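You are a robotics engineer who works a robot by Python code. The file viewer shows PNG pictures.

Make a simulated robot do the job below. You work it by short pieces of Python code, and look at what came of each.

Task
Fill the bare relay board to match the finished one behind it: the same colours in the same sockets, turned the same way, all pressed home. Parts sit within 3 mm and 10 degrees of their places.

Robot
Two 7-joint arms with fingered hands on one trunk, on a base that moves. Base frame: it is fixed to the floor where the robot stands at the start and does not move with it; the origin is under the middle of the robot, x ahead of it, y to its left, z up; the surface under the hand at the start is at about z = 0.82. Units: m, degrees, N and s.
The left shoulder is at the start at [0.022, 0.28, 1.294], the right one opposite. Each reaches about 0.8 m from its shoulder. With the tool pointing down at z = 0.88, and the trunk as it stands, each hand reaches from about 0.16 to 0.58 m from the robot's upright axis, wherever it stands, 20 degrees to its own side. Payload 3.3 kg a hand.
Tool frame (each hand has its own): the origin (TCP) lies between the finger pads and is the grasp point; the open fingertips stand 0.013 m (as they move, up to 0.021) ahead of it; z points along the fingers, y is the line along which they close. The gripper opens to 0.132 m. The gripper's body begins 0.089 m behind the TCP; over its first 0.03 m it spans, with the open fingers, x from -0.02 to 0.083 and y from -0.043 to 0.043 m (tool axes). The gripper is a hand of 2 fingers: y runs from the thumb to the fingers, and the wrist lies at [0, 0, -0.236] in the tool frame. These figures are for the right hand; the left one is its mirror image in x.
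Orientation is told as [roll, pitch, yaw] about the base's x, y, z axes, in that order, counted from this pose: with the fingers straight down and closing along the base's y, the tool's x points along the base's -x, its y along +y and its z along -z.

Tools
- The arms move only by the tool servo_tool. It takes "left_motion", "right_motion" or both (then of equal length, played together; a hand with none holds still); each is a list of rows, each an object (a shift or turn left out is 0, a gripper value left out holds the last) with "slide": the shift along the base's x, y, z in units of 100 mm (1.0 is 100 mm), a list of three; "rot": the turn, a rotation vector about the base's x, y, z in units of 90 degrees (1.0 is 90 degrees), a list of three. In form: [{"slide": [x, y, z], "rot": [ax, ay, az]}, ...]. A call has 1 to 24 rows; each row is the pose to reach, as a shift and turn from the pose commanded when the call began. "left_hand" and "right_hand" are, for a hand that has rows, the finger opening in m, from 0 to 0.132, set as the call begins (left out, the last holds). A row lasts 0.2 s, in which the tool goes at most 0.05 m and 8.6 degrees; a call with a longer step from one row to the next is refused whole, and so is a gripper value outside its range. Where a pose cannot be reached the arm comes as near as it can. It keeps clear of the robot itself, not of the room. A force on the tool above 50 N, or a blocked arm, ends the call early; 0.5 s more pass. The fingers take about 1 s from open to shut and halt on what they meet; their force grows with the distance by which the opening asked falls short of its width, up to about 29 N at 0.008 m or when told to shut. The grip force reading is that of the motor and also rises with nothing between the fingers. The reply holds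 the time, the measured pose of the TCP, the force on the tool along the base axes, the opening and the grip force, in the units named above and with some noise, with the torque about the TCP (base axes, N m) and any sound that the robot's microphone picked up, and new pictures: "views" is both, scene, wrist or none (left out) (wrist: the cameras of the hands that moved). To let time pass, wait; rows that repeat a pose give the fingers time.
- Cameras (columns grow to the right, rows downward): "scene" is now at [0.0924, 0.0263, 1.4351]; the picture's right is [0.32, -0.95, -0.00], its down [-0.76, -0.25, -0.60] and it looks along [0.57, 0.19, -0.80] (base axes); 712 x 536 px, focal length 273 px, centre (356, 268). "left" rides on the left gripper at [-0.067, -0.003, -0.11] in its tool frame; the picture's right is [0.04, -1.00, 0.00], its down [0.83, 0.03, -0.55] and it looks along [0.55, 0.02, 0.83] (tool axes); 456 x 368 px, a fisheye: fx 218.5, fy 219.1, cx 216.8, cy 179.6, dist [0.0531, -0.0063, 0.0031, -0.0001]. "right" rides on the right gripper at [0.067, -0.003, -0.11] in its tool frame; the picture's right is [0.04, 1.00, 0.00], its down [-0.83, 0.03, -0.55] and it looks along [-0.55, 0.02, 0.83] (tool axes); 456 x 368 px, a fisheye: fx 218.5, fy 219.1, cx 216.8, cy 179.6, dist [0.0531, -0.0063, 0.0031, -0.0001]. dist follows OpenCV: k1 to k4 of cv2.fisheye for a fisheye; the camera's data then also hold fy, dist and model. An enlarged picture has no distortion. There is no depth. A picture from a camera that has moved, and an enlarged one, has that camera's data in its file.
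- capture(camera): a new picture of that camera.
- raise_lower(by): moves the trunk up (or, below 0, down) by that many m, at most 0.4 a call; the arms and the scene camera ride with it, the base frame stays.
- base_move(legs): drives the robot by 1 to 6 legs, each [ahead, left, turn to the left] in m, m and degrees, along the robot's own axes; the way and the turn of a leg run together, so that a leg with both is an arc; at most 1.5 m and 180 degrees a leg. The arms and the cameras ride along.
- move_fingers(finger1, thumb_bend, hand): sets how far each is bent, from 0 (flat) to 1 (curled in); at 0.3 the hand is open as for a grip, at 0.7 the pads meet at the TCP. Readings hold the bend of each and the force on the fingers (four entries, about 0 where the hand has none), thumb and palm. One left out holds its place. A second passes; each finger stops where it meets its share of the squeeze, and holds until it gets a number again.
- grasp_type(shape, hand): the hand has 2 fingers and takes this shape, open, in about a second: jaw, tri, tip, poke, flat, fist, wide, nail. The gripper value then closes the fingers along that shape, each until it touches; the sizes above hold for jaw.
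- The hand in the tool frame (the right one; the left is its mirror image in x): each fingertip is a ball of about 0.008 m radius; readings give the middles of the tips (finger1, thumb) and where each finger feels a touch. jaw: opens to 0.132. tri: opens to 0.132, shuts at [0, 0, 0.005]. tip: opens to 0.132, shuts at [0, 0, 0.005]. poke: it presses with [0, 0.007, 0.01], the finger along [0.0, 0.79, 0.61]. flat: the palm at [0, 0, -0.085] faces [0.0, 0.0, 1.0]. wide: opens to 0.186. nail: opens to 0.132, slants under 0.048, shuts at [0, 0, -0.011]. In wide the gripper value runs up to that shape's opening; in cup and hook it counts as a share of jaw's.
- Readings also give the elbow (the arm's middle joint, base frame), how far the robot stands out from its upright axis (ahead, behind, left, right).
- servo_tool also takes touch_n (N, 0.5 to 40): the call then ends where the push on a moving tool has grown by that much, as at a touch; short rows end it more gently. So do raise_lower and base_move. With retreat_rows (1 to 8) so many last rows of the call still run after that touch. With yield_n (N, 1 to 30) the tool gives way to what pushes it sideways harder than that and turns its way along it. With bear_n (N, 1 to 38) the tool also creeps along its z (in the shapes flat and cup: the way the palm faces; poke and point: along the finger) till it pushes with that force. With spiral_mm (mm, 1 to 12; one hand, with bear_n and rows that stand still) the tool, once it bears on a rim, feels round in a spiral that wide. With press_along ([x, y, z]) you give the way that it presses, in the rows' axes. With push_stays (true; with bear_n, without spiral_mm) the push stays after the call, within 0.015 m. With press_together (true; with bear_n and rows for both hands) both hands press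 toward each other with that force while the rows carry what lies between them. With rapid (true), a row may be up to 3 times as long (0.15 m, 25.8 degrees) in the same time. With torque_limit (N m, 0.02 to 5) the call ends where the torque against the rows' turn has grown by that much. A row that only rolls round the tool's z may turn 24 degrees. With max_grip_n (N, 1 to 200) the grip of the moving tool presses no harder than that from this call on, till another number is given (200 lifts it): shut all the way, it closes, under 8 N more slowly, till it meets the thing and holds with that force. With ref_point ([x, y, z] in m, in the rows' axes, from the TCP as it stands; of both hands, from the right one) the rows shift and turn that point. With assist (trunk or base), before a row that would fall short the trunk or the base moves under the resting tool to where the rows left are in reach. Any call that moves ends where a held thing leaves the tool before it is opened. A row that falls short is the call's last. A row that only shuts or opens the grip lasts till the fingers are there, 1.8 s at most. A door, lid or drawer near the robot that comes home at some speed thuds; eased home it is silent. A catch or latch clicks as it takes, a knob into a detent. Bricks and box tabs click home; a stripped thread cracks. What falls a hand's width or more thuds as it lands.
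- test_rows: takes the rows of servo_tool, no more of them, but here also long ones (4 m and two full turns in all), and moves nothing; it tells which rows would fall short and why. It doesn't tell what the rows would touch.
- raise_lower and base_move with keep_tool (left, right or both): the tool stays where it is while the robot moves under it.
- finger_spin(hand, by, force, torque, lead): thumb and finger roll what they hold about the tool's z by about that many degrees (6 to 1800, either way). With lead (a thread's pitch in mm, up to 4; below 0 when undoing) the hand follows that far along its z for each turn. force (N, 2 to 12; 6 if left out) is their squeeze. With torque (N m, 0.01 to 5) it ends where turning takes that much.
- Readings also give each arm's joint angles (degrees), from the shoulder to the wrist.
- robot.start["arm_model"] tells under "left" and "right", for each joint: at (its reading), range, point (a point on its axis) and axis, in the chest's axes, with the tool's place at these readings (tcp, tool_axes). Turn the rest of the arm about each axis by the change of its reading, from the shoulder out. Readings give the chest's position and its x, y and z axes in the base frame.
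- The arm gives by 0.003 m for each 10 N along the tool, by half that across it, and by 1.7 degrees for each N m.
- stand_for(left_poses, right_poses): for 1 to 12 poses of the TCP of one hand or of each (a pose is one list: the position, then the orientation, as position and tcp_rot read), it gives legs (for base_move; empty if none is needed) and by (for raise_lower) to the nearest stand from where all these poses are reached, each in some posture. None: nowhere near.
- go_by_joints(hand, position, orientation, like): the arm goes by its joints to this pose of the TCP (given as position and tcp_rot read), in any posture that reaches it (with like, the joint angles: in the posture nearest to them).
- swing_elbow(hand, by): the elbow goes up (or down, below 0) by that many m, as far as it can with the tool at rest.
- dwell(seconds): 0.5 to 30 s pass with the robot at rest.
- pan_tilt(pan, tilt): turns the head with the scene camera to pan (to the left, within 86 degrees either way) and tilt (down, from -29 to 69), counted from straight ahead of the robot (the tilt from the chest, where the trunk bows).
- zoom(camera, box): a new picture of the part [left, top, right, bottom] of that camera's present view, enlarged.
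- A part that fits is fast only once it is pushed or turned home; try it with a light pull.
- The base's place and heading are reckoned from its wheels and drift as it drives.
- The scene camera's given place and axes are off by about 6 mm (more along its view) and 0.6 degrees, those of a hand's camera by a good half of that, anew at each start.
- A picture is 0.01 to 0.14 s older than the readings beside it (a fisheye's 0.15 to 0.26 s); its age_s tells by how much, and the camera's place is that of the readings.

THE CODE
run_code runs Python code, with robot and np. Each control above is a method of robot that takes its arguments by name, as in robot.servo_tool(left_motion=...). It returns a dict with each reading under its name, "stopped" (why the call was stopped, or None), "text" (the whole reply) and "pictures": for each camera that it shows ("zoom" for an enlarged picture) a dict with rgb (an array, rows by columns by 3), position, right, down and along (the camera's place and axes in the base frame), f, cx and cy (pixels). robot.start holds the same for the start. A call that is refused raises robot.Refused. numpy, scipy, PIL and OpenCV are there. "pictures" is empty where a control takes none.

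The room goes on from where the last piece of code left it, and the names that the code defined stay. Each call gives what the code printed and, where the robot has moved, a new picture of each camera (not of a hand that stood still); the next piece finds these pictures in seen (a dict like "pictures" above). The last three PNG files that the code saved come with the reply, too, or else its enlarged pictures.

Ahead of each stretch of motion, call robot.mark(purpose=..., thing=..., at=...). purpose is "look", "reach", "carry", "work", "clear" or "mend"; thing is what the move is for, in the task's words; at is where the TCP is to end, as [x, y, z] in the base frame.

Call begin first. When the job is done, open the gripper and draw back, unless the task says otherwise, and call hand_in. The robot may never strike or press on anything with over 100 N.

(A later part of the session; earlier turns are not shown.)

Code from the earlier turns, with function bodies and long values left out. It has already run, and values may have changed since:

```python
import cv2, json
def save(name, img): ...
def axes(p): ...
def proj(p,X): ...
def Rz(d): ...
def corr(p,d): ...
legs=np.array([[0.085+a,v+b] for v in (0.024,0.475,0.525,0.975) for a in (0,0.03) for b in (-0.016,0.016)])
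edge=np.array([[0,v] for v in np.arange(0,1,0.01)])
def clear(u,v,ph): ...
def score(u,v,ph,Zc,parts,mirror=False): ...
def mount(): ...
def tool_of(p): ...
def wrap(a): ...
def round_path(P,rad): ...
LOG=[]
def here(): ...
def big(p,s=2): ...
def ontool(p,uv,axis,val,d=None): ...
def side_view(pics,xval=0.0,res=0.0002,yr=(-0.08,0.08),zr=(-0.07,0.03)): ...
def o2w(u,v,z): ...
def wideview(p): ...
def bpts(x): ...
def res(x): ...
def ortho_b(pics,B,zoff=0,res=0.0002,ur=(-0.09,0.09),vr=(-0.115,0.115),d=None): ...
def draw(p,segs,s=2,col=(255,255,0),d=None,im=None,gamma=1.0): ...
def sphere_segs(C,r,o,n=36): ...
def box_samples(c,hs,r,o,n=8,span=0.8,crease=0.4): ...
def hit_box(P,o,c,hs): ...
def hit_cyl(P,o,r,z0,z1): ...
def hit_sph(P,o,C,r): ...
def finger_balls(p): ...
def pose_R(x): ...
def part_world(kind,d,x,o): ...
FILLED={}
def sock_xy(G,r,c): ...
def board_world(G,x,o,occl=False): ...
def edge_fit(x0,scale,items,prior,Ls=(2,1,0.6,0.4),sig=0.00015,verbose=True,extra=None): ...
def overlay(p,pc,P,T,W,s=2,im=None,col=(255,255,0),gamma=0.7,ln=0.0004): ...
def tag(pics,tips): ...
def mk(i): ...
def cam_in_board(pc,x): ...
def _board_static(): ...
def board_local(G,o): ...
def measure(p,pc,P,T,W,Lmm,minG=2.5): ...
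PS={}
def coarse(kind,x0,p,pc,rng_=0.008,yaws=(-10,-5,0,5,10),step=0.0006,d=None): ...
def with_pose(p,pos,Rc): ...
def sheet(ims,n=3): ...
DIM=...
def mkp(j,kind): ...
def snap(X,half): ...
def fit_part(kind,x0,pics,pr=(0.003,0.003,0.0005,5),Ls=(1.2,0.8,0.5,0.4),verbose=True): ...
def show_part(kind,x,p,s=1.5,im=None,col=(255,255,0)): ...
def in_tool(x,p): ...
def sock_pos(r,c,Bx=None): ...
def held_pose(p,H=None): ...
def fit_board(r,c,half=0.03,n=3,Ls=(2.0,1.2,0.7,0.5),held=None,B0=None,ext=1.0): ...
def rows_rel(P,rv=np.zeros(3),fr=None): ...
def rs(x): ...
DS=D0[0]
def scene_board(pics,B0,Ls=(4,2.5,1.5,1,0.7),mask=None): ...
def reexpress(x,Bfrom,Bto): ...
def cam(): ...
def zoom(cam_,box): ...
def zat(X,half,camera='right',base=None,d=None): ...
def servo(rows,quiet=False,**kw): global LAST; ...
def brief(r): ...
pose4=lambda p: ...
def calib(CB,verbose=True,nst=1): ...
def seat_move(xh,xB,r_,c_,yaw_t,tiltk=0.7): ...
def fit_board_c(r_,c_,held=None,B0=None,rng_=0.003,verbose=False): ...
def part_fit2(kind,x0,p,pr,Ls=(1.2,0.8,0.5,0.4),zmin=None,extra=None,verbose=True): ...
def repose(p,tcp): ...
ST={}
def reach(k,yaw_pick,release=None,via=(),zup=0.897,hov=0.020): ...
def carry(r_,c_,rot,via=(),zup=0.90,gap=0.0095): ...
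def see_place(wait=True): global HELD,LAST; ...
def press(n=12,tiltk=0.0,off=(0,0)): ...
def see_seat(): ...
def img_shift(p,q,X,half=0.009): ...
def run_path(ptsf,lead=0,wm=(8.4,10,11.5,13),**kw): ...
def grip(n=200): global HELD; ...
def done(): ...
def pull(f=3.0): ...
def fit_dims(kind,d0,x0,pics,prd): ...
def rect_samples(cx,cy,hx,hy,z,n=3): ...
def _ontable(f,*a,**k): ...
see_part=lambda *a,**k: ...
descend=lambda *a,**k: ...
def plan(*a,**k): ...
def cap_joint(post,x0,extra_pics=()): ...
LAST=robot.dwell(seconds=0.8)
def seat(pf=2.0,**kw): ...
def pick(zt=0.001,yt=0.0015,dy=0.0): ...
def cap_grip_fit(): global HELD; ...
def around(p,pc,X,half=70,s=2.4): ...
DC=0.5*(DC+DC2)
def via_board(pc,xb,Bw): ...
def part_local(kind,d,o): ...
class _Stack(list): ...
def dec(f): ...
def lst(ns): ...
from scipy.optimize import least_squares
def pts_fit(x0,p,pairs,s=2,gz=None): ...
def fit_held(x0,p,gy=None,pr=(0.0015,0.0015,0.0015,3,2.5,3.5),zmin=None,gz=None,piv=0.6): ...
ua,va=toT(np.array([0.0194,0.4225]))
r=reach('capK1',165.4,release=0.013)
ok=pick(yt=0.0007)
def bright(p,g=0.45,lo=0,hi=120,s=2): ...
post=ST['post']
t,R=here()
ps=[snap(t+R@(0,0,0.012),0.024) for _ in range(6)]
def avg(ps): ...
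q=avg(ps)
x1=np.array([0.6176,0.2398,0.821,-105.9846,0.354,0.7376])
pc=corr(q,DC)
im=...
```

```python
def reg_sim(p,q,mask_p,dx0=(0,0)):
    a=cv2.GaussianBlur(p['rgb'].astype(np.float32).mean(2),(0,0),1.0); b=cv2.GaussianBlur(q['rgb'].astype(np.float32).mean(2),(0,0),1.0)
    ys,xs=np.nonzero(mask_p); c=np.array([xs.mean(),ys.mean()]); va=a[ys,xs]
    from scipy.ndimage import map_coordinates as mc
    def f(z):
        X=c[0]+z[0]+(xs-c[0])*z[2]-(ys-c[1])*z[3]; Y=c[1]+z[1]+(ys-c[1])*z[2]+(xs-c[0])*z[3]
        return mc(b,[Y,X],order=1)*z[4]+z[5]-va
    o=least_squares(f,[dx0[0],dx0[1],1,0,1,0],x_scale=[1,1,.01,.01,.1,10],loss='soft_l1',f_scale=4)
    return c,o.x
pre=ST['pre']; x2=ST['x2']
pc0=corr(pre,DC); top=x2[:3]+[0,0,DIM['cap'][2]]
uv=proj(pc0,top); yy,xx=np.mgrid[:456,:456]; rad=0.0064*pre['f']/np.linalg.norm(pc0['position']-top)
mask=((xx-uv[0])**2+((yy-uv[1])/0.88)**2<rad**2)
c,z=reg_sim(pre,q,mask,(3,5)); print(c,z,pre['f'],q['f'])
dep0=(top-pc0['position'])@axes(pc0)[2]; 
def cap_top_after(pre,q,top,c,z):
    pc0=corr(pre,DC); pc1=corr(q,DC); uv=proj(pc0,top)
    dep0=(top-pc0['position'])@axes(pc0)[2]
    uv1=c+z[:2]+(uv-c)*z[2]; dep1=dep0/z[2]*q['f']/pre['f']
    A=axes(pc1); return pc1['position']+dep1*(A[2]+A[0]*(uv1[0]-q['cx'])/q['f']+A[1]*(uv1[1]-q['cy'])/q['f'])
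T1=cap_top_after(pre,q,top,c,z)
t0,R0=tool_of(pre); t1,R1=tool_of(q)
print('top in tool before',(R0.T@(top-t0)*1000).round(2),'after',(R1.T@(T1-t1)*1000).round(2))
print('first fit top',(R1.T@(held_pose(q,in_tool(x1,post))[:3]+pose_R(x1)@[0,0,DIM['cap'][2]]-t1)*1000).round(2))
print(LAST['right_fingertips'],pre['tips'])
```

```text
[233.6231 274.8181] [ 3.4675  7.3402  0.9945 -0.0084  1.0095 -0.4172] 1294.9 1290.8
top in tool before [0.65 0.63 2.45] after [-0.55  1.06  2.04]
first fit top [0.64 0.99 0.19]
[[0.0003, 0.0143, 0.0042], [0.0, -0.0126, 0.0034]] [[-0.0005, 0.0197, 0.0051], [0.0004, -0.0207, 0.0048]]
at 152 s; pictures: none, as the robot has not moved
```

```python
from scipy.ndimage import map_coordinates as mc
def reg_aff(p,q,mask_p,dx0=(0,0),g=1.0):
    a=cv2.GaussianBlur(p['rgb'].astype(np.float32).mean(2),(0,0),1.0); b=cv2.GaussianBlur(q['rgb'].astype(np.float32).mean(2),(0,0),1.0)
    ys,xs=np.nonzero(mask_p); c=np.array([xs.mean(),ys.mean()]); va=a[ys,xs]
    def f(z):
        X=c[0]+z[0]+(xs-c[0])*z[2]-(ys-c[1])*z[3]; Y=c[1]+z[1]+(ys-c[1])*z[6]+(xs-c[0])*z[7]
        return mc(b,[Y,X],order=1)*z[4]+z[5]-va
    o=least_squares(f,[dx0[0],dx0[1],1,0,1,0,1,0],x_scale=[1,1,.01,.01,.1,10,.01,.01],loss='soft_l1',f_scale=4)
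    return c,o.x
for qq in (q,post):
    c,z=reg_aff(pre,qq,mask,(3,5)); print(c,z.round(4),qq['f']/pre['f'],qq['cx']-pre['cx'],qq['cy']-pre['cy'])
c,z=reg_aff(ST['hov'],ST['hov'],mask,(0.5,0.5))
def prof(p,y0,y1,x0,x1):
    a=p['rgb'][y0:y1,x0:x1].astype(float).mean((0,2)); return a.round().astype(int)
print('base pre ',prof(pre,122,135,160,178),prof(pre,126,139,296,312))
print('base post',prof(q,128,141,162,180),prof(q,132,145,298,314))
print('front pre ',pre['rgb'][100:130,225:250].astype(float).mean((1,2)).round(1))
print('front post',q['rgb'][104:134,227:252].astype(float).mean((1,2)).round(1))
def st(p,lo=8,hi=70):
    return cv2.resize((np.clip((p['rgb'][90:200,150:330].astype(float)-lo)/(hi-lo),0,1)**0.6*255).astype(np.uint8),None,fx=5,fy=5,interpolation=cv2.INTER_CUBIC)
save('b.png',np.vstack([st(pre),st(q)]))
```

```text
[233.6231 274.8181] [ 3.5477  7.3913  0.9925 -0.0037  1.0097 -0.4674  0.9969 -0.0097] 0.9968337323345431 0.0 -4.699999999999989
[233.6231 274.8181] [ 3.5625  7.3973  0.9923 -0.0033  1.0293 -0.2022  0.997  -0.0097] 0.9968337323345431 0.0 -4.699999999999989
base pre  [37 38 38 39 38 38 38 37 27 19 18 19 18 14 12 10 10  9] [11 11 11 12 11 10 10 14 25 34 34 32 31 30 30 31]
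base post [67 65 64 63 63 65 59 41 23 22 24 22 18 14 13 12 12 12] [12 12 12 11 10 13 24 36 41 39 37 37 38 39 39 41]
front pre  [24.7 20.  15.8 12.8 11.1  9.8  8.   6.   4.6  4.2  4.5  4.   4.4  5.5  5.9  6.4  7.3  8.2  9.8 12.1 12.2  9.7  7.9  6.1  4.1  4.1  6.1  8.   8.6  8.9]
front post [38.  35.4 31.7 26.6 21.9 18.3 15.  12.3  9.9  8.2  6.7  5.8  5.5  4.9  4.3  5.5  6.3  7.4  8.5  8.9  9.9 11.7 13.4 12.5  9.9  7.9  6.1  4.6  4.7  6.8]
at 152 s; pictures: b.png
```

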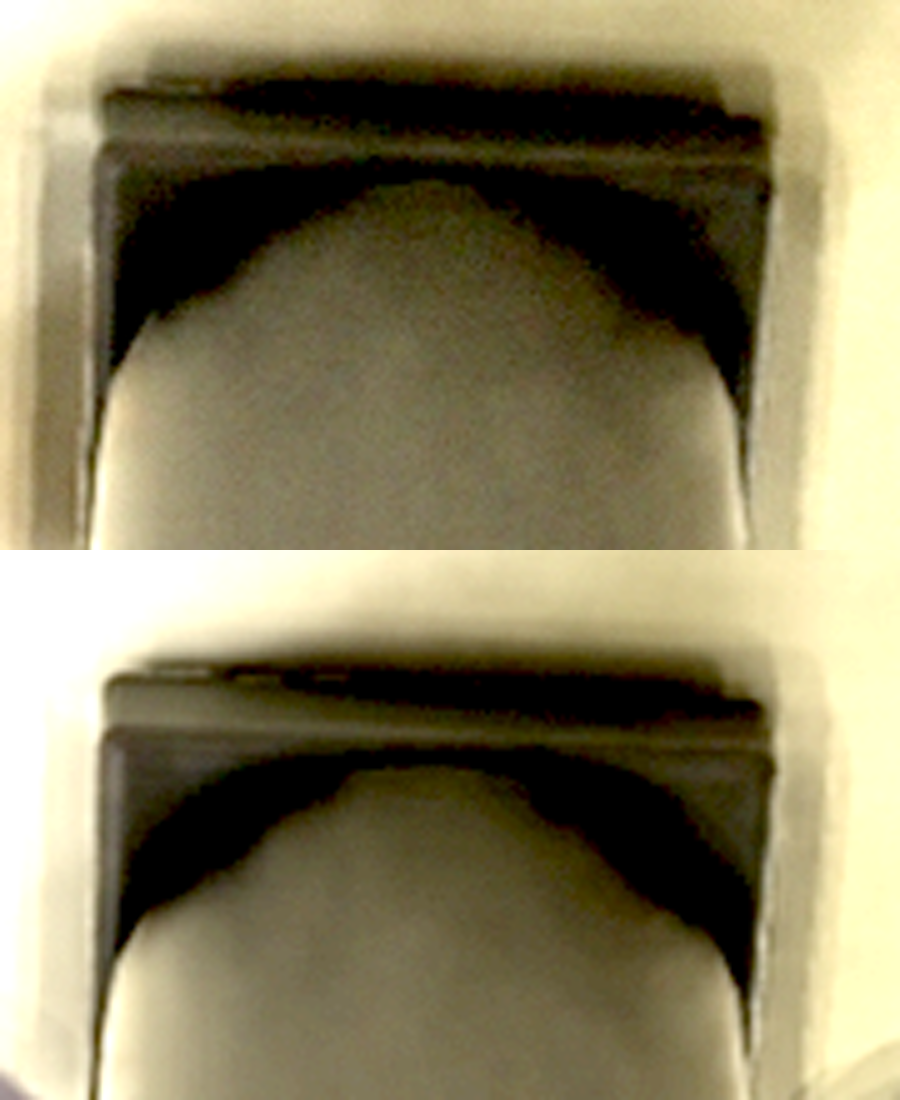

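```python
H0=in_tool(np.r_[ST['x2'],0,0],pre)
t1,R1=tool_of(q)
xa=held_pose(q,(H0[0]+np.array([-0.00088,0.00012,-0.00085]),H0[1]))
xa[5]+=0.6
gq=pose_R(xa).T@(t1+R1@np.array((0,0,0.0045))-xa[:3]); print(xa,gq*1000)
HELD=in_tool(xa,q); ST['g']=np.array([0,gq[1],ST['g'][2]]); ST['g2']=gq; ST['post']=q
pc=corr(q,DC); save('a.png',overlay(bright(q,0.7,8,200),pc,*part_world('cap',DIM['cap'],xa,pc['position']),s=2,ln=0.0003,gamma=1.0))
r=carry(3,2,-175.6)
if r: save('b.png',see_place())
```

```text
[   0.6166    0.24      0.8196 -106.213     0.0257    0.6222] [-0.9908  0.2198 22.2588]
t 157.1 pos [0.3914, 0.2994, 0.8717] rot [0.0, 0.1, -9.9] F [1.3, 0.1, -0.5] open 0.0123 fing [12.1, 11.9] q [87, 40, -115, 120, -67, -15, 112]
edges 33 median |r| mm 0.077 inliers 0.73
held [ 0.3923  0.3012  0.8462 80.0919  0.5038 -1.2003] sd [0.24 0.26 0.49] [1.8 0.5 1.2] tips in part [-0.73  0.15 22.4 ]
edges 140 median |r| mm 0.073 inliers 0.92
board [  0.4505   0.2912   0.8363 -10.0549  -0.046    0.0571] sd [0.16 0.06 0.18] | in socket mm [-2.01 -0.37  9.82] turn 0.15
at 158 s; pictures: scene, right, a.png, b.png
```

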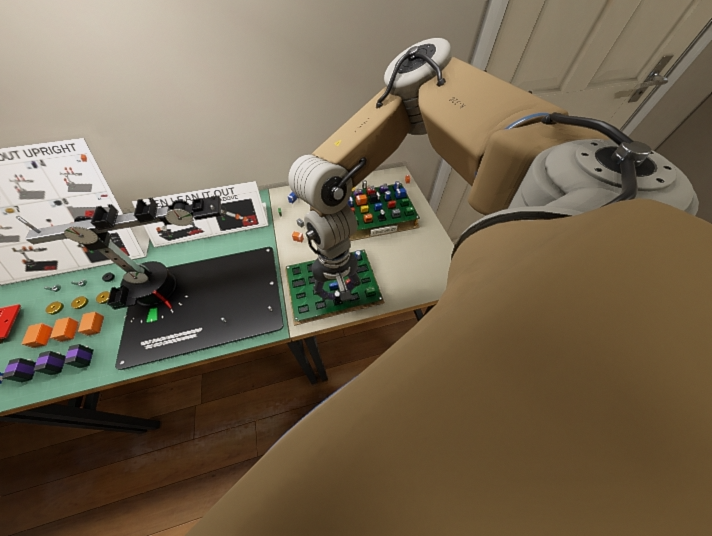

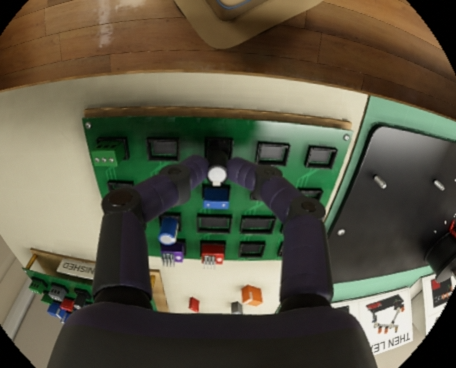

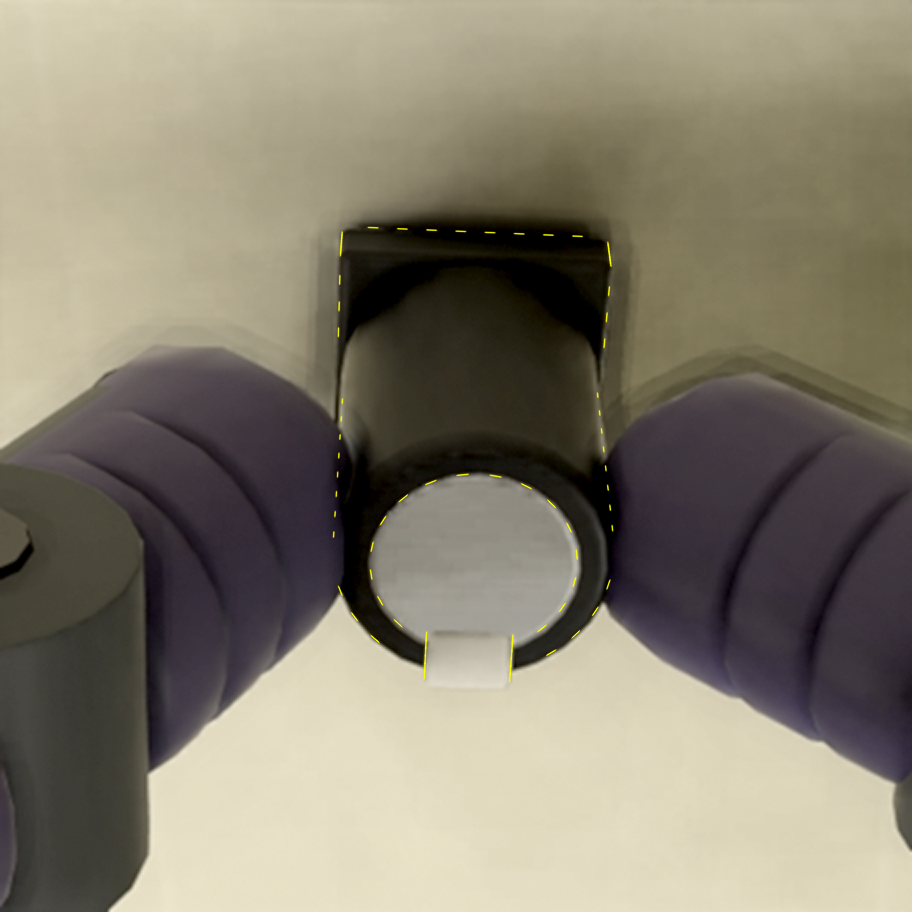

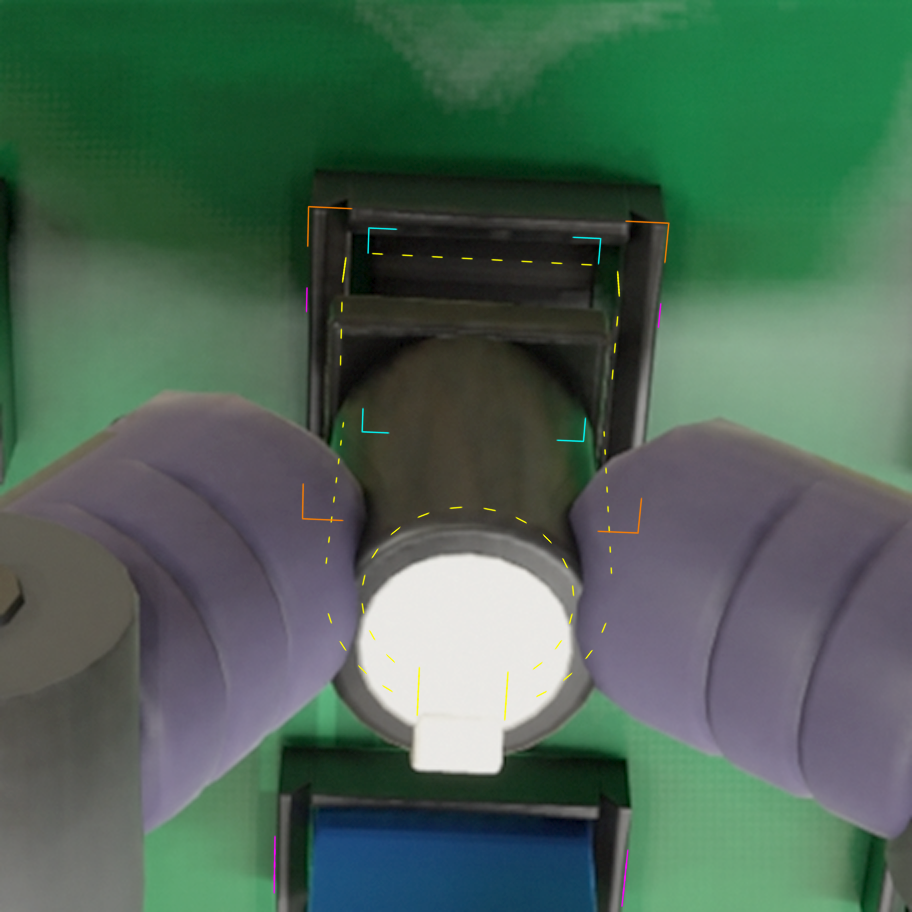

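```python
for r,_ in LOG[-3:]+[(LAST,0)]: print(r['time'],r['right_opening'],r['right_fingertips'],r.get('right_touch'),r['right_finger forces'],r['right_bend'])
print('earlier caps')
for r,_ in LOG:
    if 103<r['time']<133 and r.get('right_touch'): print(r['time'],r['right_opening'],r['right_fingertips'],r.get('right_touch'),r['right_finger forces'][0])
t,R=here(); q2=avg([snap(t+R@(0,0,0.016),0.024) for _ in range(6)])
pc=corr(q2,DC); d=DIM['cap']
def ptfit(x0,p,pairs,s=2,extra=lambda x:[]):
    pc=corr(p,DC)
    def f(x):
        Rp=pose_R(x); r=[]
        for L,uv in pairs: r+=list((proj(pc,x[:3]+Rp@np.array(L))*s-np.array(uv))/1.5)
        return np.array(r+list(extra(x)))
    o=least_squares(f,x0,x_scale=[.001]*3+[1]*3); print(o.x.round(4),o.fun.round(1)); return o.x
xq=ptfit(ST['xh'],q2,[((0,0,d[2]),(466,643)),((d[0]/2,d[1]/2,0),(339,295)),((-d[0]/2,d[1]/2,0),(609,309))],extra=lambda x:[(x[4]-ST['xh'][4])/5])
xq2=ptfit(ST['xh'],q2,[((0,0,d[2]),(466,643)),((-d[0]/2,d[1]/2,0),(339,295)),((d[0]/2,d[1]/2,0),(609,309))],extra=lambda x:[(x[4]-ST['xh'][4])/5])
lst(['cap_joint'])
save('b.png',big(bright(q2,0.7,5,220),2))
```

```text
150.9 0.0243 [[-0.0005, 0.0197, 0.0051], [0.0004, -0.0207, 0.0048]] None [0.1, 0.0, 0.1, 0.0, 0.0, 0.0] [0.63, 0.63]
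152.0 0.0121 [[0.0003, 0.0143, 0.0042], [0.0, -0.0126, 0.0034]] [[-0.0012, 0.0088, 0.0045], [-0.0007, -0.0065, 0.0045]] [18.9, 0.0, 0.0, 0.1, 19.0, 0.1] [0.67, 0.67]
157.1 0.0123 [[-0.0009, 0.0135, 0.0031], [0.0, -0.0126, 0.0034]] [[-0.0006, 0.0079, 0.0038], [-0.0019, -0.0066, 0.0033]] [12.1, 0.0, 0.1, 0.1, 11.9, 0.0] [0.67, 0.67]
157.6 0.0121 [[-0.0009, 0.0135, 0.0031], [0.0, -0.0126, 0.0034]] [[-0.0017, 0.0075, 0.0033], [-0.0021, -0.0074, 0.005]] [12.1, 0.0, 0.1, 0.0, 12.0, 0.0] [0.67, 0.67]
earlier caps
109.4 0.0121 [[-0.0002, 0.0134, 0.0054], [-0.0001, -0.0119, 0.0037]] [[-0.0017, 0.0078, 0.0033], [-0.0009, -0.0074, 0.0043]] 15.5
115.1 0.0111 [[-0.0002, 0.0134, 0.0054], [0.0003, -0.0137, 0.0044]] [[-0.0016, 0.0074, 0.005], [-0.0017, -0.0072, 0.0033]] 11.6
118.2 0.0124 [[0.0006, 0.0118, 0.0034], [0.0006, -0.012, 0.0023]] [[-0.0014, 0.0079, 0.0037], [-0.0011, -0.0068, 0.0037]] 27.4
118.9 0.012 [[0.0006, 0.0118, 0.0034], [0.0006, -0.012, 0.0023]] [[-0.0004, 0.0077, 0.0043], [-0.001, -0.0065, 0.0028]] 26.0
124.5 0.0105 [[0.0007, 0.0124, 0.0046], [0.0004, -0.0118, 0.004]] [[0.0011, 0.0084, 0.0053], [0.0005, -0.0068, 0.0034]] 25.0
127.7 0.0099 [[0.0007, 0.0124, 0.0046], [0.0003, -0.0127, 0.005]] [[0.001, 0.0065, 0.0051], [0.0018, -0.008, 0.0039]] 12.7
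130.8 0.0107 [[-0.0005, 0.0119, 0.0046], [-0.0009, -0.0119, 0.0045]] [[0.0011, 0.0071, 0.0044], [0.001, -0.0069, 0.0034]] 26.0
131.7 0.01 [[0.0002, 0.0121, 0.0046], [-0.0001, -0.0125, 0.0043]] [[0.0006, 0.0068, 0.0053], [0.0024, -0.0082, 0.0041]] 12.3
[   0.3913    0.3005    0.8512  -91.4393 -113.5498   10.1585] [  0.2   1.6   1.8  -1.1  -1.9  -0.4 -22.8]
[ 0.3947  0.3004  0.8469 79.6441 -0.1238 -0.2498] [-0.   0.   0.  -0.  -0.  -0.  -0.1]
##### cap_joint (post, x0, extra_pics=())
d0=DIM['cap']; n=len(d0); pics=[ST['pre'],post]; items=[[post],(<code:return corr(p,DC)>,(n),<code:return part_world('cap',x[:n],x[(n+4):],o)>)]; x=edge_fit(np.r_[(d0,ST['x2'],x0)],(((([0.001]*n)+(0.001, 0.001, 0.001, 2))+([0.001]*3))+([2]*3)),items,((([0.0002]*n)+(0.001, 0.001, 0.0002, 2))+(0.003, 0.003, 0.003, 4, 3, 3)),Ls=(1.0, 0.6, 0.4, 0.3),sig=8e-05)#0; sd=#1; M=#2; t=tool_of(post)#0; R=#1; xh=x[(n+4):]; g=(pose_R(xh).T@((t+(R@(0, 0, 0.0045)))-xh[:3])); print('held',xh.round(4),'sd',(sd[(n+4):(n+7)]*1000).round(2),sd[(n+7):].round(2),'tips in part',(g*1000).round(2),'dims',(x[:n]*1000).round(2)); return (xh,g,list(x[:n]))
at 158 s; pictures: b.png
```

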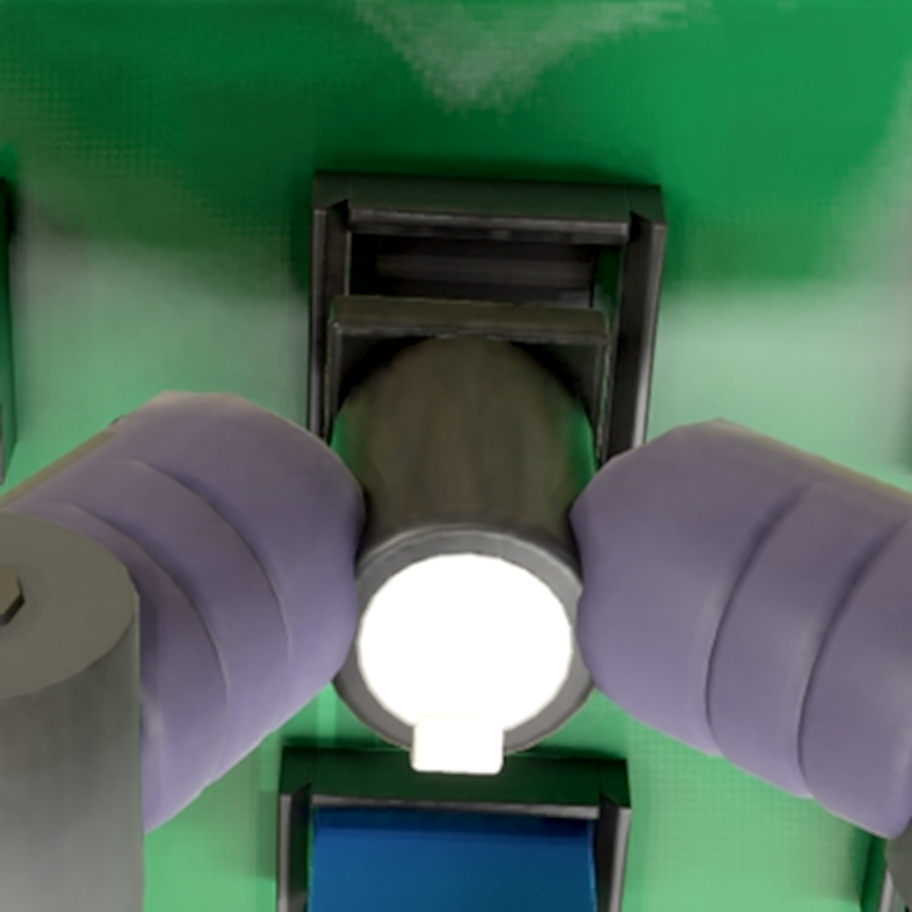

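```python
t,R=tool_of(q2); gq=pose_R(xq2).T@(t+R@np.array((0,0,0.0045))-xq2[:3]); print(gq*1000)
xh,g=fit_held(xq2,q2,gy=gq[1],gz=(gq[2],0.0007))
xB=ST['xB']
for x_ in (xq2,xh): print(((Rz(xB[3]).T@(x_[:3]-sock_pos(3,2,xB)))*1000).round(2),wrap(x_[3]-xB[3]-ST['ty']))
print(tool_of(q2)[0],tool_of(ST['hp'])[0])
uv=proj(corr(q2,DC),xh[:3]+[0,0,d[2]]); m2=((xx-uv[0])**2+((yy-uv[1])/0.88)**2<62**2)
c,z=reg_aff(ST['hp'],q2,m2); print(z.round(3),q2['cy']-ST['hp']['cy'],q2['cx']-ST['hp']['cx'])
save('b.png',show_part('cap',xh,q2,2))
```

```text
[-0.7213  2.4138 21.6365]
edges 52 median |r| mm 0.064 inliers 0.90
held [ 0.3944  0.3     0.847  79.9302  0.4344  0.3379] sd [0.24 0.25 0.43] [1.7 0.4 0.9] tips in part [-0.54  2.39 21.51]
[ 0.5  -0.76 10.57] -0.30100957999394495
[ 0.26 -1.16 10.67] -0.014883066029028669
[0.3921 0.3    0.873 ] [0.3921 0.3    0.873 ]
[-0.    -0.     1.    -0.     0.983 -0.236  1.     0.   ] 0.0 0.0
at 158 s; pictures: b.png
```

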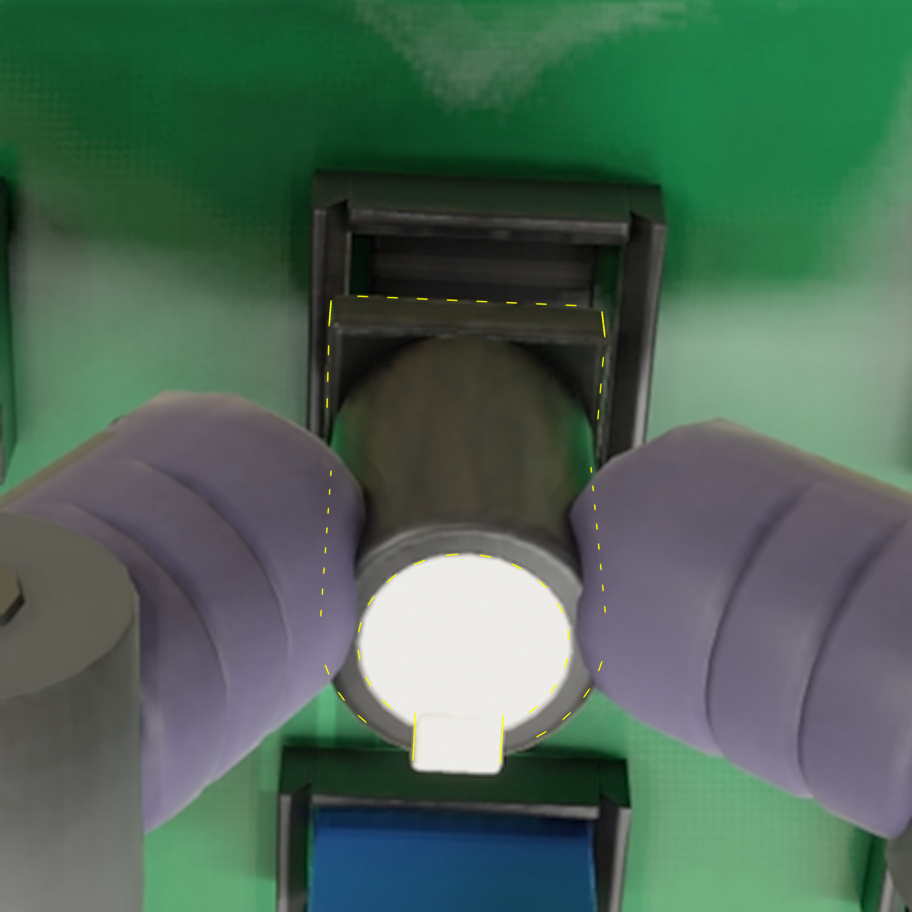

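```python
xf=0.75*xq2+0.25*xh; xf[:3]+=Rz(xB[3])@[0.00015,0,0]
ST['xh']=xf; HELD=in_tool(xf,q2)
seat(n=11,pf=1.2,tiltk=0)
```

```text
move mm [ -0.43   0.94 -10.59] turn [-0.    0.    0.23]
t 160.5 pos [0.391, 0.3015, 0.8608] rot [0.1, 0.1, -9.8] F [0.1, -0.1, 2.0] open 0.0128 fing [25.9, 25.6] q [85, 39, -115, 118, -66, -17, 110]
   > heard: snap
   > stopped in row 11 (right hand): the force on the tool changed by as much as was asked; the commanded pose now lies on the row's line, as far along as the tool got
t 161.2 pos [0.3907, 0.3015, 0.8612] rot [0.1, 0.1, -9.9] F [0.4, 1.6, 0.2] open 0.0125 fing [14.9, 13.5] q [85, 39, -115, 118, -66, -17, 110]
edges 116 median |r| mm 0.069 inliers 0.92
by the grip, in socket mm [-0.11 -0.04 -1.61] tips [[-0.0009, 0.0135, 0.0031], [0.0003, -0.0121, 0.0036]]
seated True rim False
at 161 s; pictures: scene, right, c.png
```

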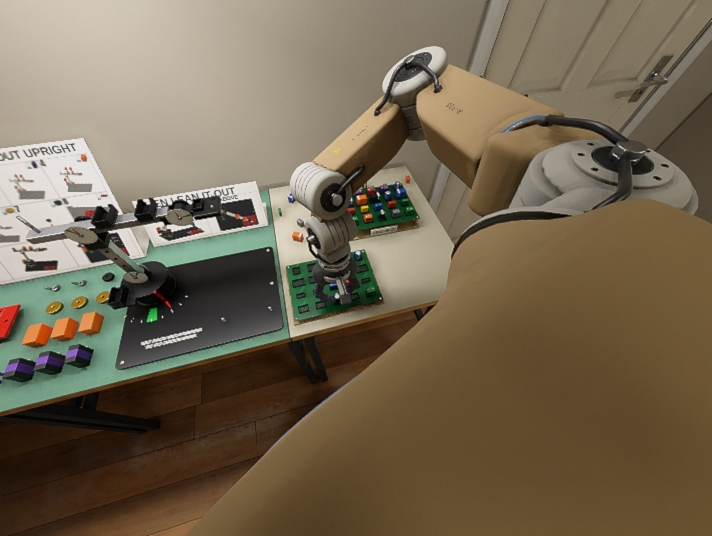

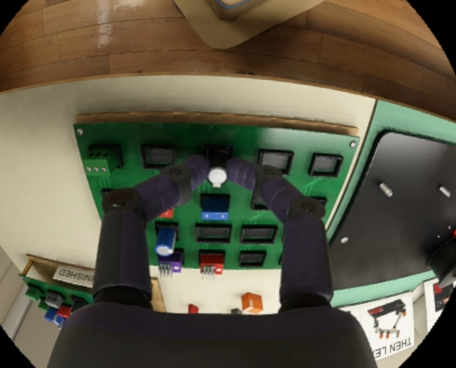

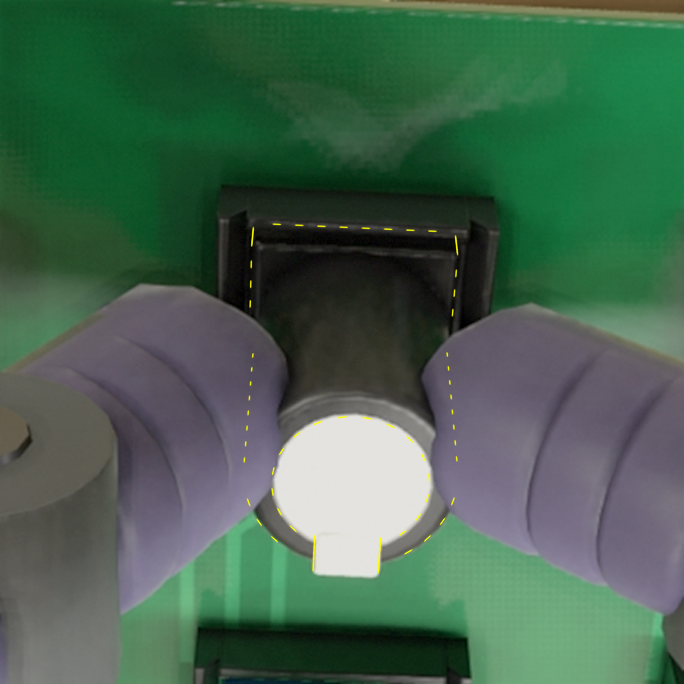

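```python
rem=[k for k in PS if k not in FILLED.values()]
open_=[(r,c) for r in range(4) for c in range(5) if (r,c) not in FILLED]
oi=[r*5+c for r,c in open_]
print(legs.shape, np.unique(legs.round(2),axis=0)[:60].tolist()); print(edge[[0,-1]])
res_=[]
for u in np.arange(-0.26,-0.13,0.01):
  for v in np.arange(0.06,0.3,0.01):
    for ph in range(45,100,5):
      c=clear(u,v,ph)
      if c<0.015: continue
      for Zc in (1.293,1.32,1.35):
        a,b=score(u,v,ph,Zc,rem)
        res_.append((min(a.min(),b[oi].min()),c,u,v,ph,Zc,a.min(),b[oi].min()))
res_=np.array(res_)
for cm in (0.015,0.025,0.035,0.045):
    s=res_[res_[:,1]>=cm]; print(cm); print(s[np.argsort(-s[:,0])[:5]].round(3))
z1_=zoom('scene',[230,300,430,420]); 
save('a.png',big(bright(z1_,0.6,0,160),1.6))
```

```text
(16, 2) [[0.08, 0.01], [0.08, 0.04], [0.08, 0.46], [0.08, 0.49], [0.08, 0.51], [0.08, 0.54], [0.08, 0.96], [0.08, 0.99], [0.12, 0.01], [0.12, 0.04], [0.12, 0.46], [0.12, 0.49], [0.12, 0.51], [0.12, 0.54], [0.12, 0.96], [0.12, 0.99]]
[[0.   0.  ]
 [0.   0.99]]
0.015
[[ 0.026  0.017 -0.16   0.23  65.     1.35   0.027  0.026]
 [ 0.022  0.028 -0.17   0.21  70.     1.35   0.022  0.023]
 [ 0.021  0.018 -0.16   0.21  70.     1.35   0.03   0.021]
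 [ 0.021  0.027 -0.17   0.23  65.     1.35   0.021  0.027]
 [ 0.02   0.017 -0.16   0.22  65.     1.35   0.02   0.036]]
0.025
[[ 0.022  0.028 -0.17   0.21  70.     1.35   0.022  0.023]
 [ 0.021  0.027 -0.17   0.23  65.     1.35   0.021  0.027]
 [ 0.019  0.026 -0.17   0.24  65.     1.35   0.025  0.019]
 [ 0.018  0.03  -0.18   0.24  65.     1.35   0.018  0.018]
 [ 0.016  0.034 -0.19   0.19  75.     1.35   0.019  0.016]]
0.035
[[ 0.015  0.037 -0.18   0.23  65.     1.35   0.015  0.025]
 [ 0.015  0.044 -0.2    0.19  75.     1.35   0.015  0.018]
 [ 0.014  0.037 -0.18   0.21  70.     1.35   0.014  0.022]
 [ 0.014  0.035 -0.18   0.22  70.     1.35   0.017  0.014]
 [ 0.012  0.037 -0.18   0.22  65.     1.35   0.012  0.035]]
0.045
[[ 0.01   0.05  -0.21   0.2   75.     1.35   0.01   0.011]
 [ 0.009  0.045 -0.2    0.2   75.     1.35   0.017  0.009]
 [ 0.007  0.055 -0.22   0.18  80.     1.35   0.007  0.009]
 [ 0.005  0.054 -0.21   0.19  75.     1.35   0.005  0.021]
 [ 0.005  0.047 -0.19   0.21  70.     1.35   0.005  0.021]]
at 161 s; pictures: a.png
```

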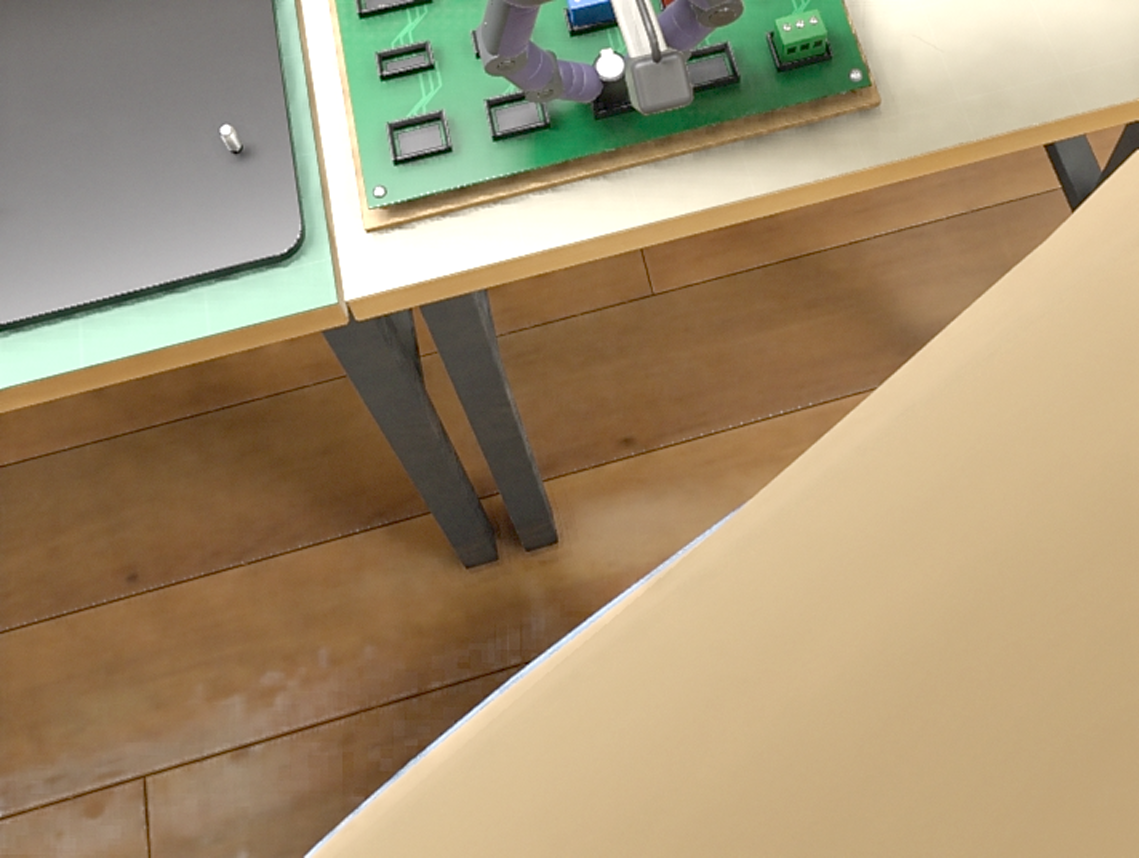

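```python
def arc(P0,leg,n=30):
    u,v,ph=P0; a,l,th=leg; out=[]
    for s in np.linspace(0,1,n):
        t=np.radians(th*s); 
        if abs(t)<1e-9: dx,dy=a*s,l*s
        else:
            T=np.radians(th); dx=(a*np.sin(t)+l*(np.cos(t)-1))/T; dy=(a*(1-np.cos(t))+l*np.sin(t))/T
        w=Rz(ph)[:2,:2]@[dx,dy]; out.append((u+w[0],v+w[1],ph+th*s))
    return np.array(out)
def leg_to(P0,P1):
    th=P1[2]-P0[2]; d=Rz(-P0[2]-th/2)[:2,:2]@(np.array(P1[:2])-np.array(P0[:2])); t=np.radians(th)/2
    d=d/(np.sin(t)/t if abs(t)>1e-9 else 1); return [d[0],d[1],th]
PA=(ua,va,35.1)
for PB in [(-0.185,0.22,67),(-0.18,0.225,67),(-0.19,0.205,72),(-0.18,0.21,70)]:
    lg=leg_to(PA,PB); A_=arc(PA,lg); print(PB,np.round(lg,3),'end',A_[-1].round(3),'clear along',(np.array([clear(*a) for a in A_])[::3]*1000).round())
    for Zc in (1.293,1.32,1.345):
        a,b=score(*PB,Zc,rem); print('  ',Zc,dict(zip(rem,(a*1000).round().astype(int).tolist())),(b[oi]*1000).round().astype(int))
zw=zoom('scene',[250,140,470,260]); zw2=zoom('scene',[390,140,490,260])
save('a.png',big(zw,2)); save('b.png',big(bright(zw2,0.7,0,200),2))
```

```text
(-0.185, 0.22, 67) [-0.057 -0.244 31.9  ] end [-0.185  0.22  67.   ] clear along [92. 85. 79. 74. 69. 64. 59. 55. 51. 48.]
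   1.293 {'relB1': 23, 'chipP1': 36, 'relK': 90, 'termG1': 84, 'fuseY': 126, 'termO': 118, 'fuseG': 30, 'relB2': 106, 'termS': 105, 'fuseR1': 124, 'relO': 122, 'capK2': 128} [141 103 127  89  50 -26 120  80 -36 123  83   5]
   1.32 {'relB1': 15, 'chipP1': 29, 'relK': 79, 'termG1': 73, 'fuseY': 115, 'termO': 93, 'fuseG': 16, 'relB2': 95, 'termS': 95, 'fuseR1': 145, 'relO': 115, 'capK2': 119} [154 126 145 113  73  -3 141 107 -11 139 111  30]
   1.345 {'relB1': 10, 'chipP1': 25, 'relK': 73, 'termG1': 66, 'fuseY': 108, 'termO': 78, 'fuseG': 7, 'relB2': 88, 'termS': 89, 'fuseR1': 154, 'relO': 112, 'capK2': 114} [147 157 149 146 106  28 152 142  20 139 145  63]
(-0.18, 0.225, 67) [-0.049 -0.245 31.9  ] end [-0.18   0.225 67.   ] clear along [92. 85. 78. 72. 66. 60. 55. 50. 46. 41.]
   1.293 {'relB1': 29, 'chipP1': 42, 'relK': 96, 'termG1': 91, 'fuseY': 132, 'termO': 117, 'fuseG': 37, 'relB2': 113, 'termS': 112, 'fuseR1': 117, 'relO': 129, 'capK2': 134} [134  96 121  82  43 -33 116  75 -40 119  79   0]
   1.32 {'relB1': 21, 'chipP1': 35, 'relK': 86, 'termG1': 80, 'fuseY': 121, 'termO': 91, 'fuseG': 23, 'relB2': 101, 'termS': 102, 'fuseR1': 139, 'relO': 122, 'capK2': 125} [150 119 141 107  67 -10 139 102 -14 135 106  25]
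   1.345 {'relB1': 16, 'chipP1': 31, 'relK': 79, 'termG1': 73, 'fuseY': 115, 'termO': 76, 'fuseG': 15, 'relB2': 95, 'termS': 96, 'fuseR1': 158, 'relO': 119, 'capK2': 120} [153 151 154 140  99  21 156 137  15 141 140  58]
(-0.19, 0.205, 72) [-0.083 -0.247 36.9  ] end [-0.19   0.205 72.   ] clear along [92. 86. 81. 76. 71. 66. 62. 57. 53. 49.]
   1.293 {'relB1': 22, 'chipP1': 47, 'relK': 96, 'termG1': 95, 'fuseY': 136, 'termO': 98, 'fuseG': 35, 'relB2': 107, 'termS': 116, 'fuseR1': 114, 'relO': 131, 'capK2': 132} [135  95 123  84  44 -35 114  74 -45 114  73   0]
   1.32 {'relB1': 13, 'chipP1': 35, 'relK': 86, 'termG1': 85, 'fuseY': 126, 'termO': 65, 'fuseG': 29, 'relB2': 99, 'termS': 107, 'fuseR1': 137, 'relO': 124, 'capK2': 124} [153 119 143 107  67 -11 137  99 -21 137 101  27]
   1.345 {'relB1': 8, 'chipP1': 28, 'relK': 79, 'termG1': 78, 'fuseY': 120, 'termO': 47, 'fuseG': 26, 'relB2': 95, 'termS': 102, 'fuseR1': 155, 'relO': 121, 'capK2': 120} [157 150 161 139  99  20 160 133  10 156 136  57]
(-0.18, 0.21, 70) [-0.068 -0.253 34.9  ] end [-0.18  0.21 70.  ] clear along [92. 86. 80. 74. 69. 64. 59. 55. 51. 47.]
   1.293 {'relB1': 29, 'chipP1': 50, 'relK': 100, 'termG1': 97, 'fuseY': 137, 'termO': 111, 'fuseG': 38, 'relB2': 112, 'termS': 119, 'fuseR1': 114, 'relO': 129, 'capK2': 136} [136  97 124  84  45 -33 116  76 -39 120  80   3]
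   1.32 {'relB1': 20, 'chipP1': 41, 'relK': 90, 'termG1': 87, 'fuseY': 128, 'termO': 81, 'fuseG': 28, 'relB2': 102, 'termS': 106, 'fuseR1': 136, 'relO': 125, 'capK2': 130} [152 120 143 108  68 -10 140 103 -14 138 108  28]
   1.345 {'relB1': 14, 'chipP1': 35, 'relK': 83, 'termG1': 81, 'fuseY': 122, 'termO': 63, 'fuseG': 22, 'relB2': 96, 'termS': 98, 'fuseR1': 155, 'relO': 122, 'capK2': 126} [155 151 155 140 100  21 158 137  16 144 142  61]
at 161 s; pictures: a.png, b.png
```

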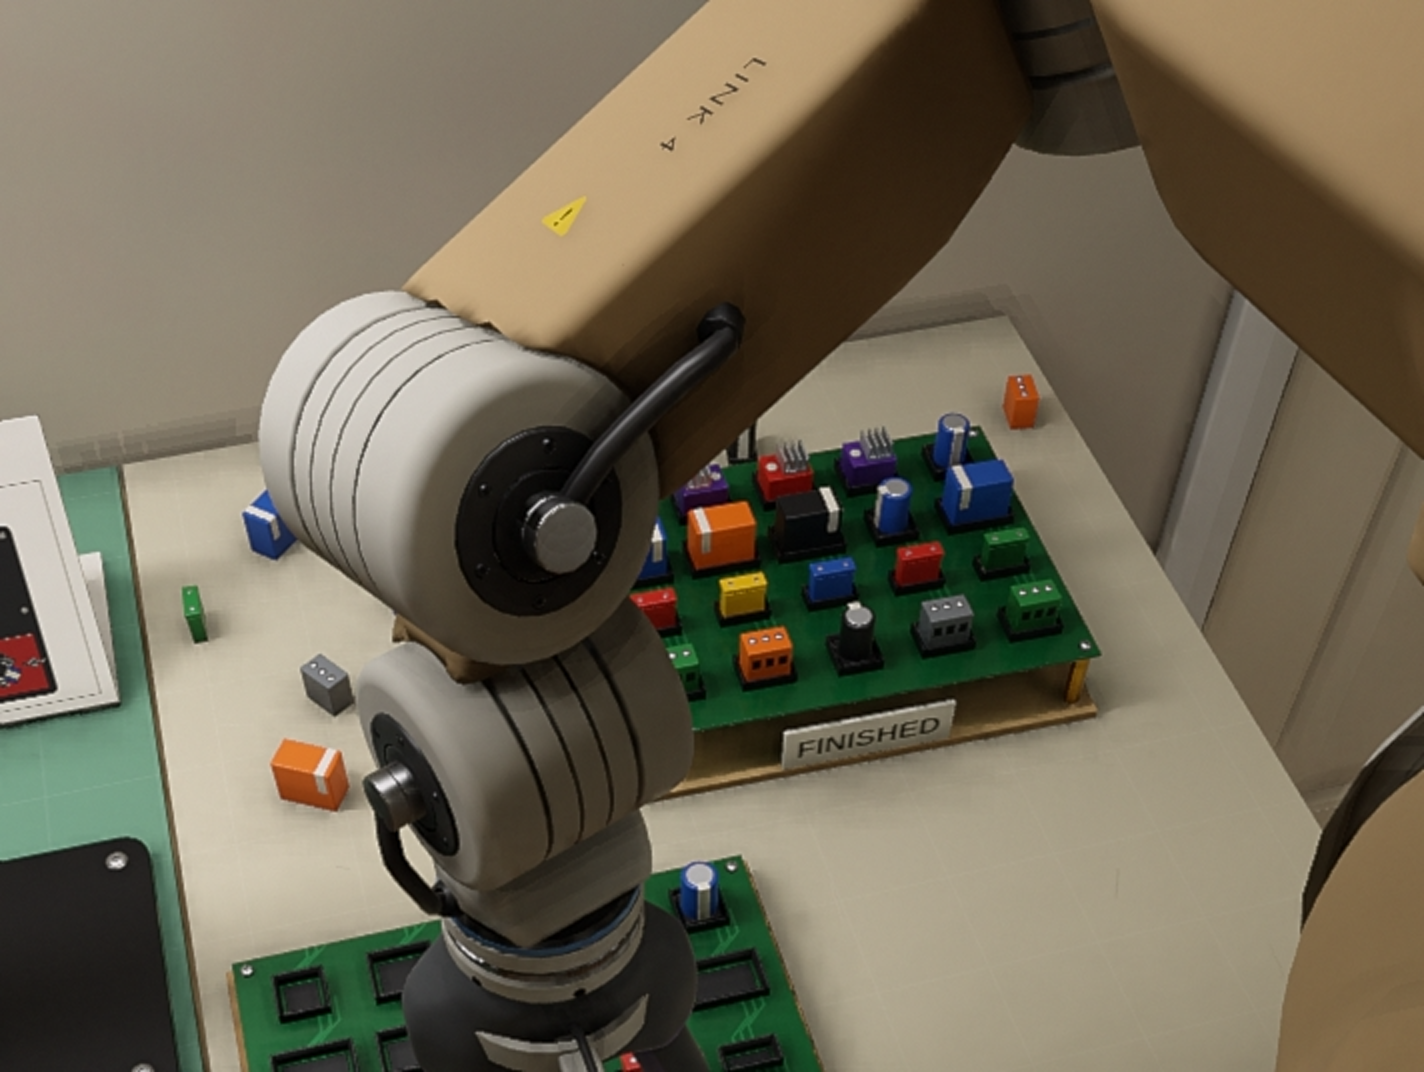

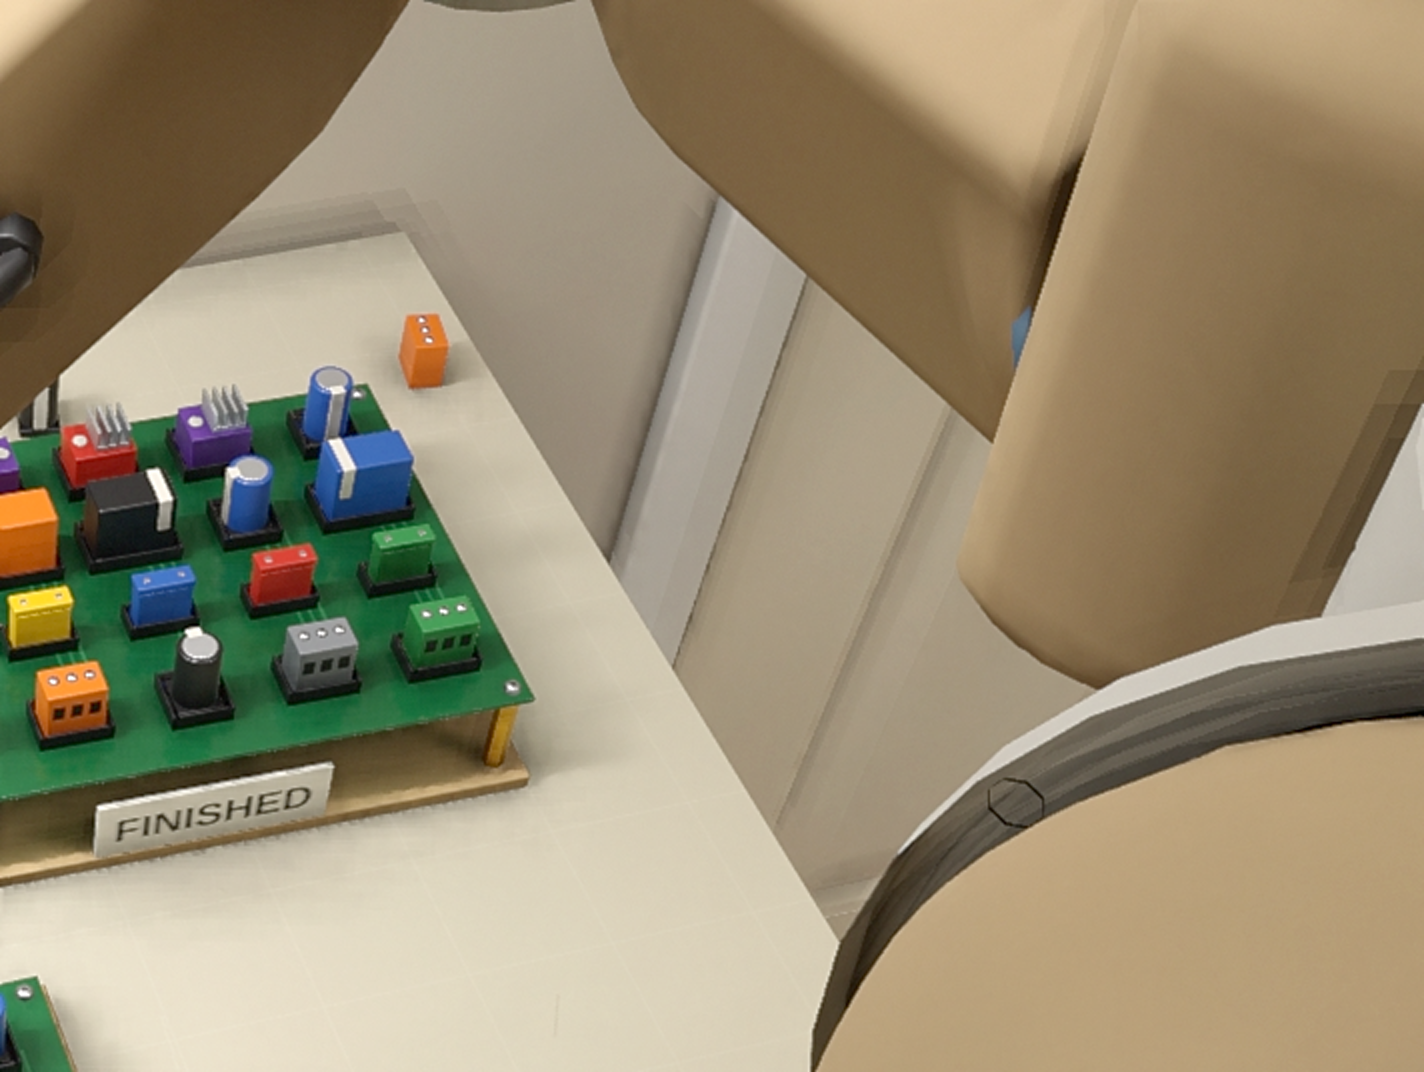

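```python
DOOR_A=[(corr(zw2,DS),np.array((716,200))/2),(corr(zw2,DS),np.array((611,558))/2)]
XB_A=ST['xB'].copy()
t,R=here()
robot.mark(purpose='clear',thing='black capacitor',at=[float(t[0]),float(t[1]),float(t[2]+0.064)])
r=servo(rows_rel([[0,0,0],[0,0,0],[0,0,0.003],[0,0,0.008],[0,0,0.010]]),right_hand=0.0195)
LAST=robot.raise_lower(by=0.054); brief(LAST); print(LAST['chest position'],LAST['robot x, y, heading'],LAST['left_position'])
```

```text
t 163.1 pos [0.3913, 0.3002, 0.8718] rot [0.1, 0.1, -9.9] F [-0.7, 0.0, -0.9] open 0.0195 fing [0.1, 0.0] q [86, 39, -114, 120, -67, -15, 112]
t 164.4 pos [0.3924, 0.3026, 0.9251] rot [0.1, 0.1, -9.8] F [-0.1, 0.7, 0.4] open 0.0203 fing [0.0, 0.1] q [70, 42, -91, 118, -83, -19, 109]
[0.0228, 0.4232, 1.3371] [0.0194, 0.4225, 24.5] [0.3124, 0.8423, 1.2003]
at 164 s; pictures: scene, right, left
```

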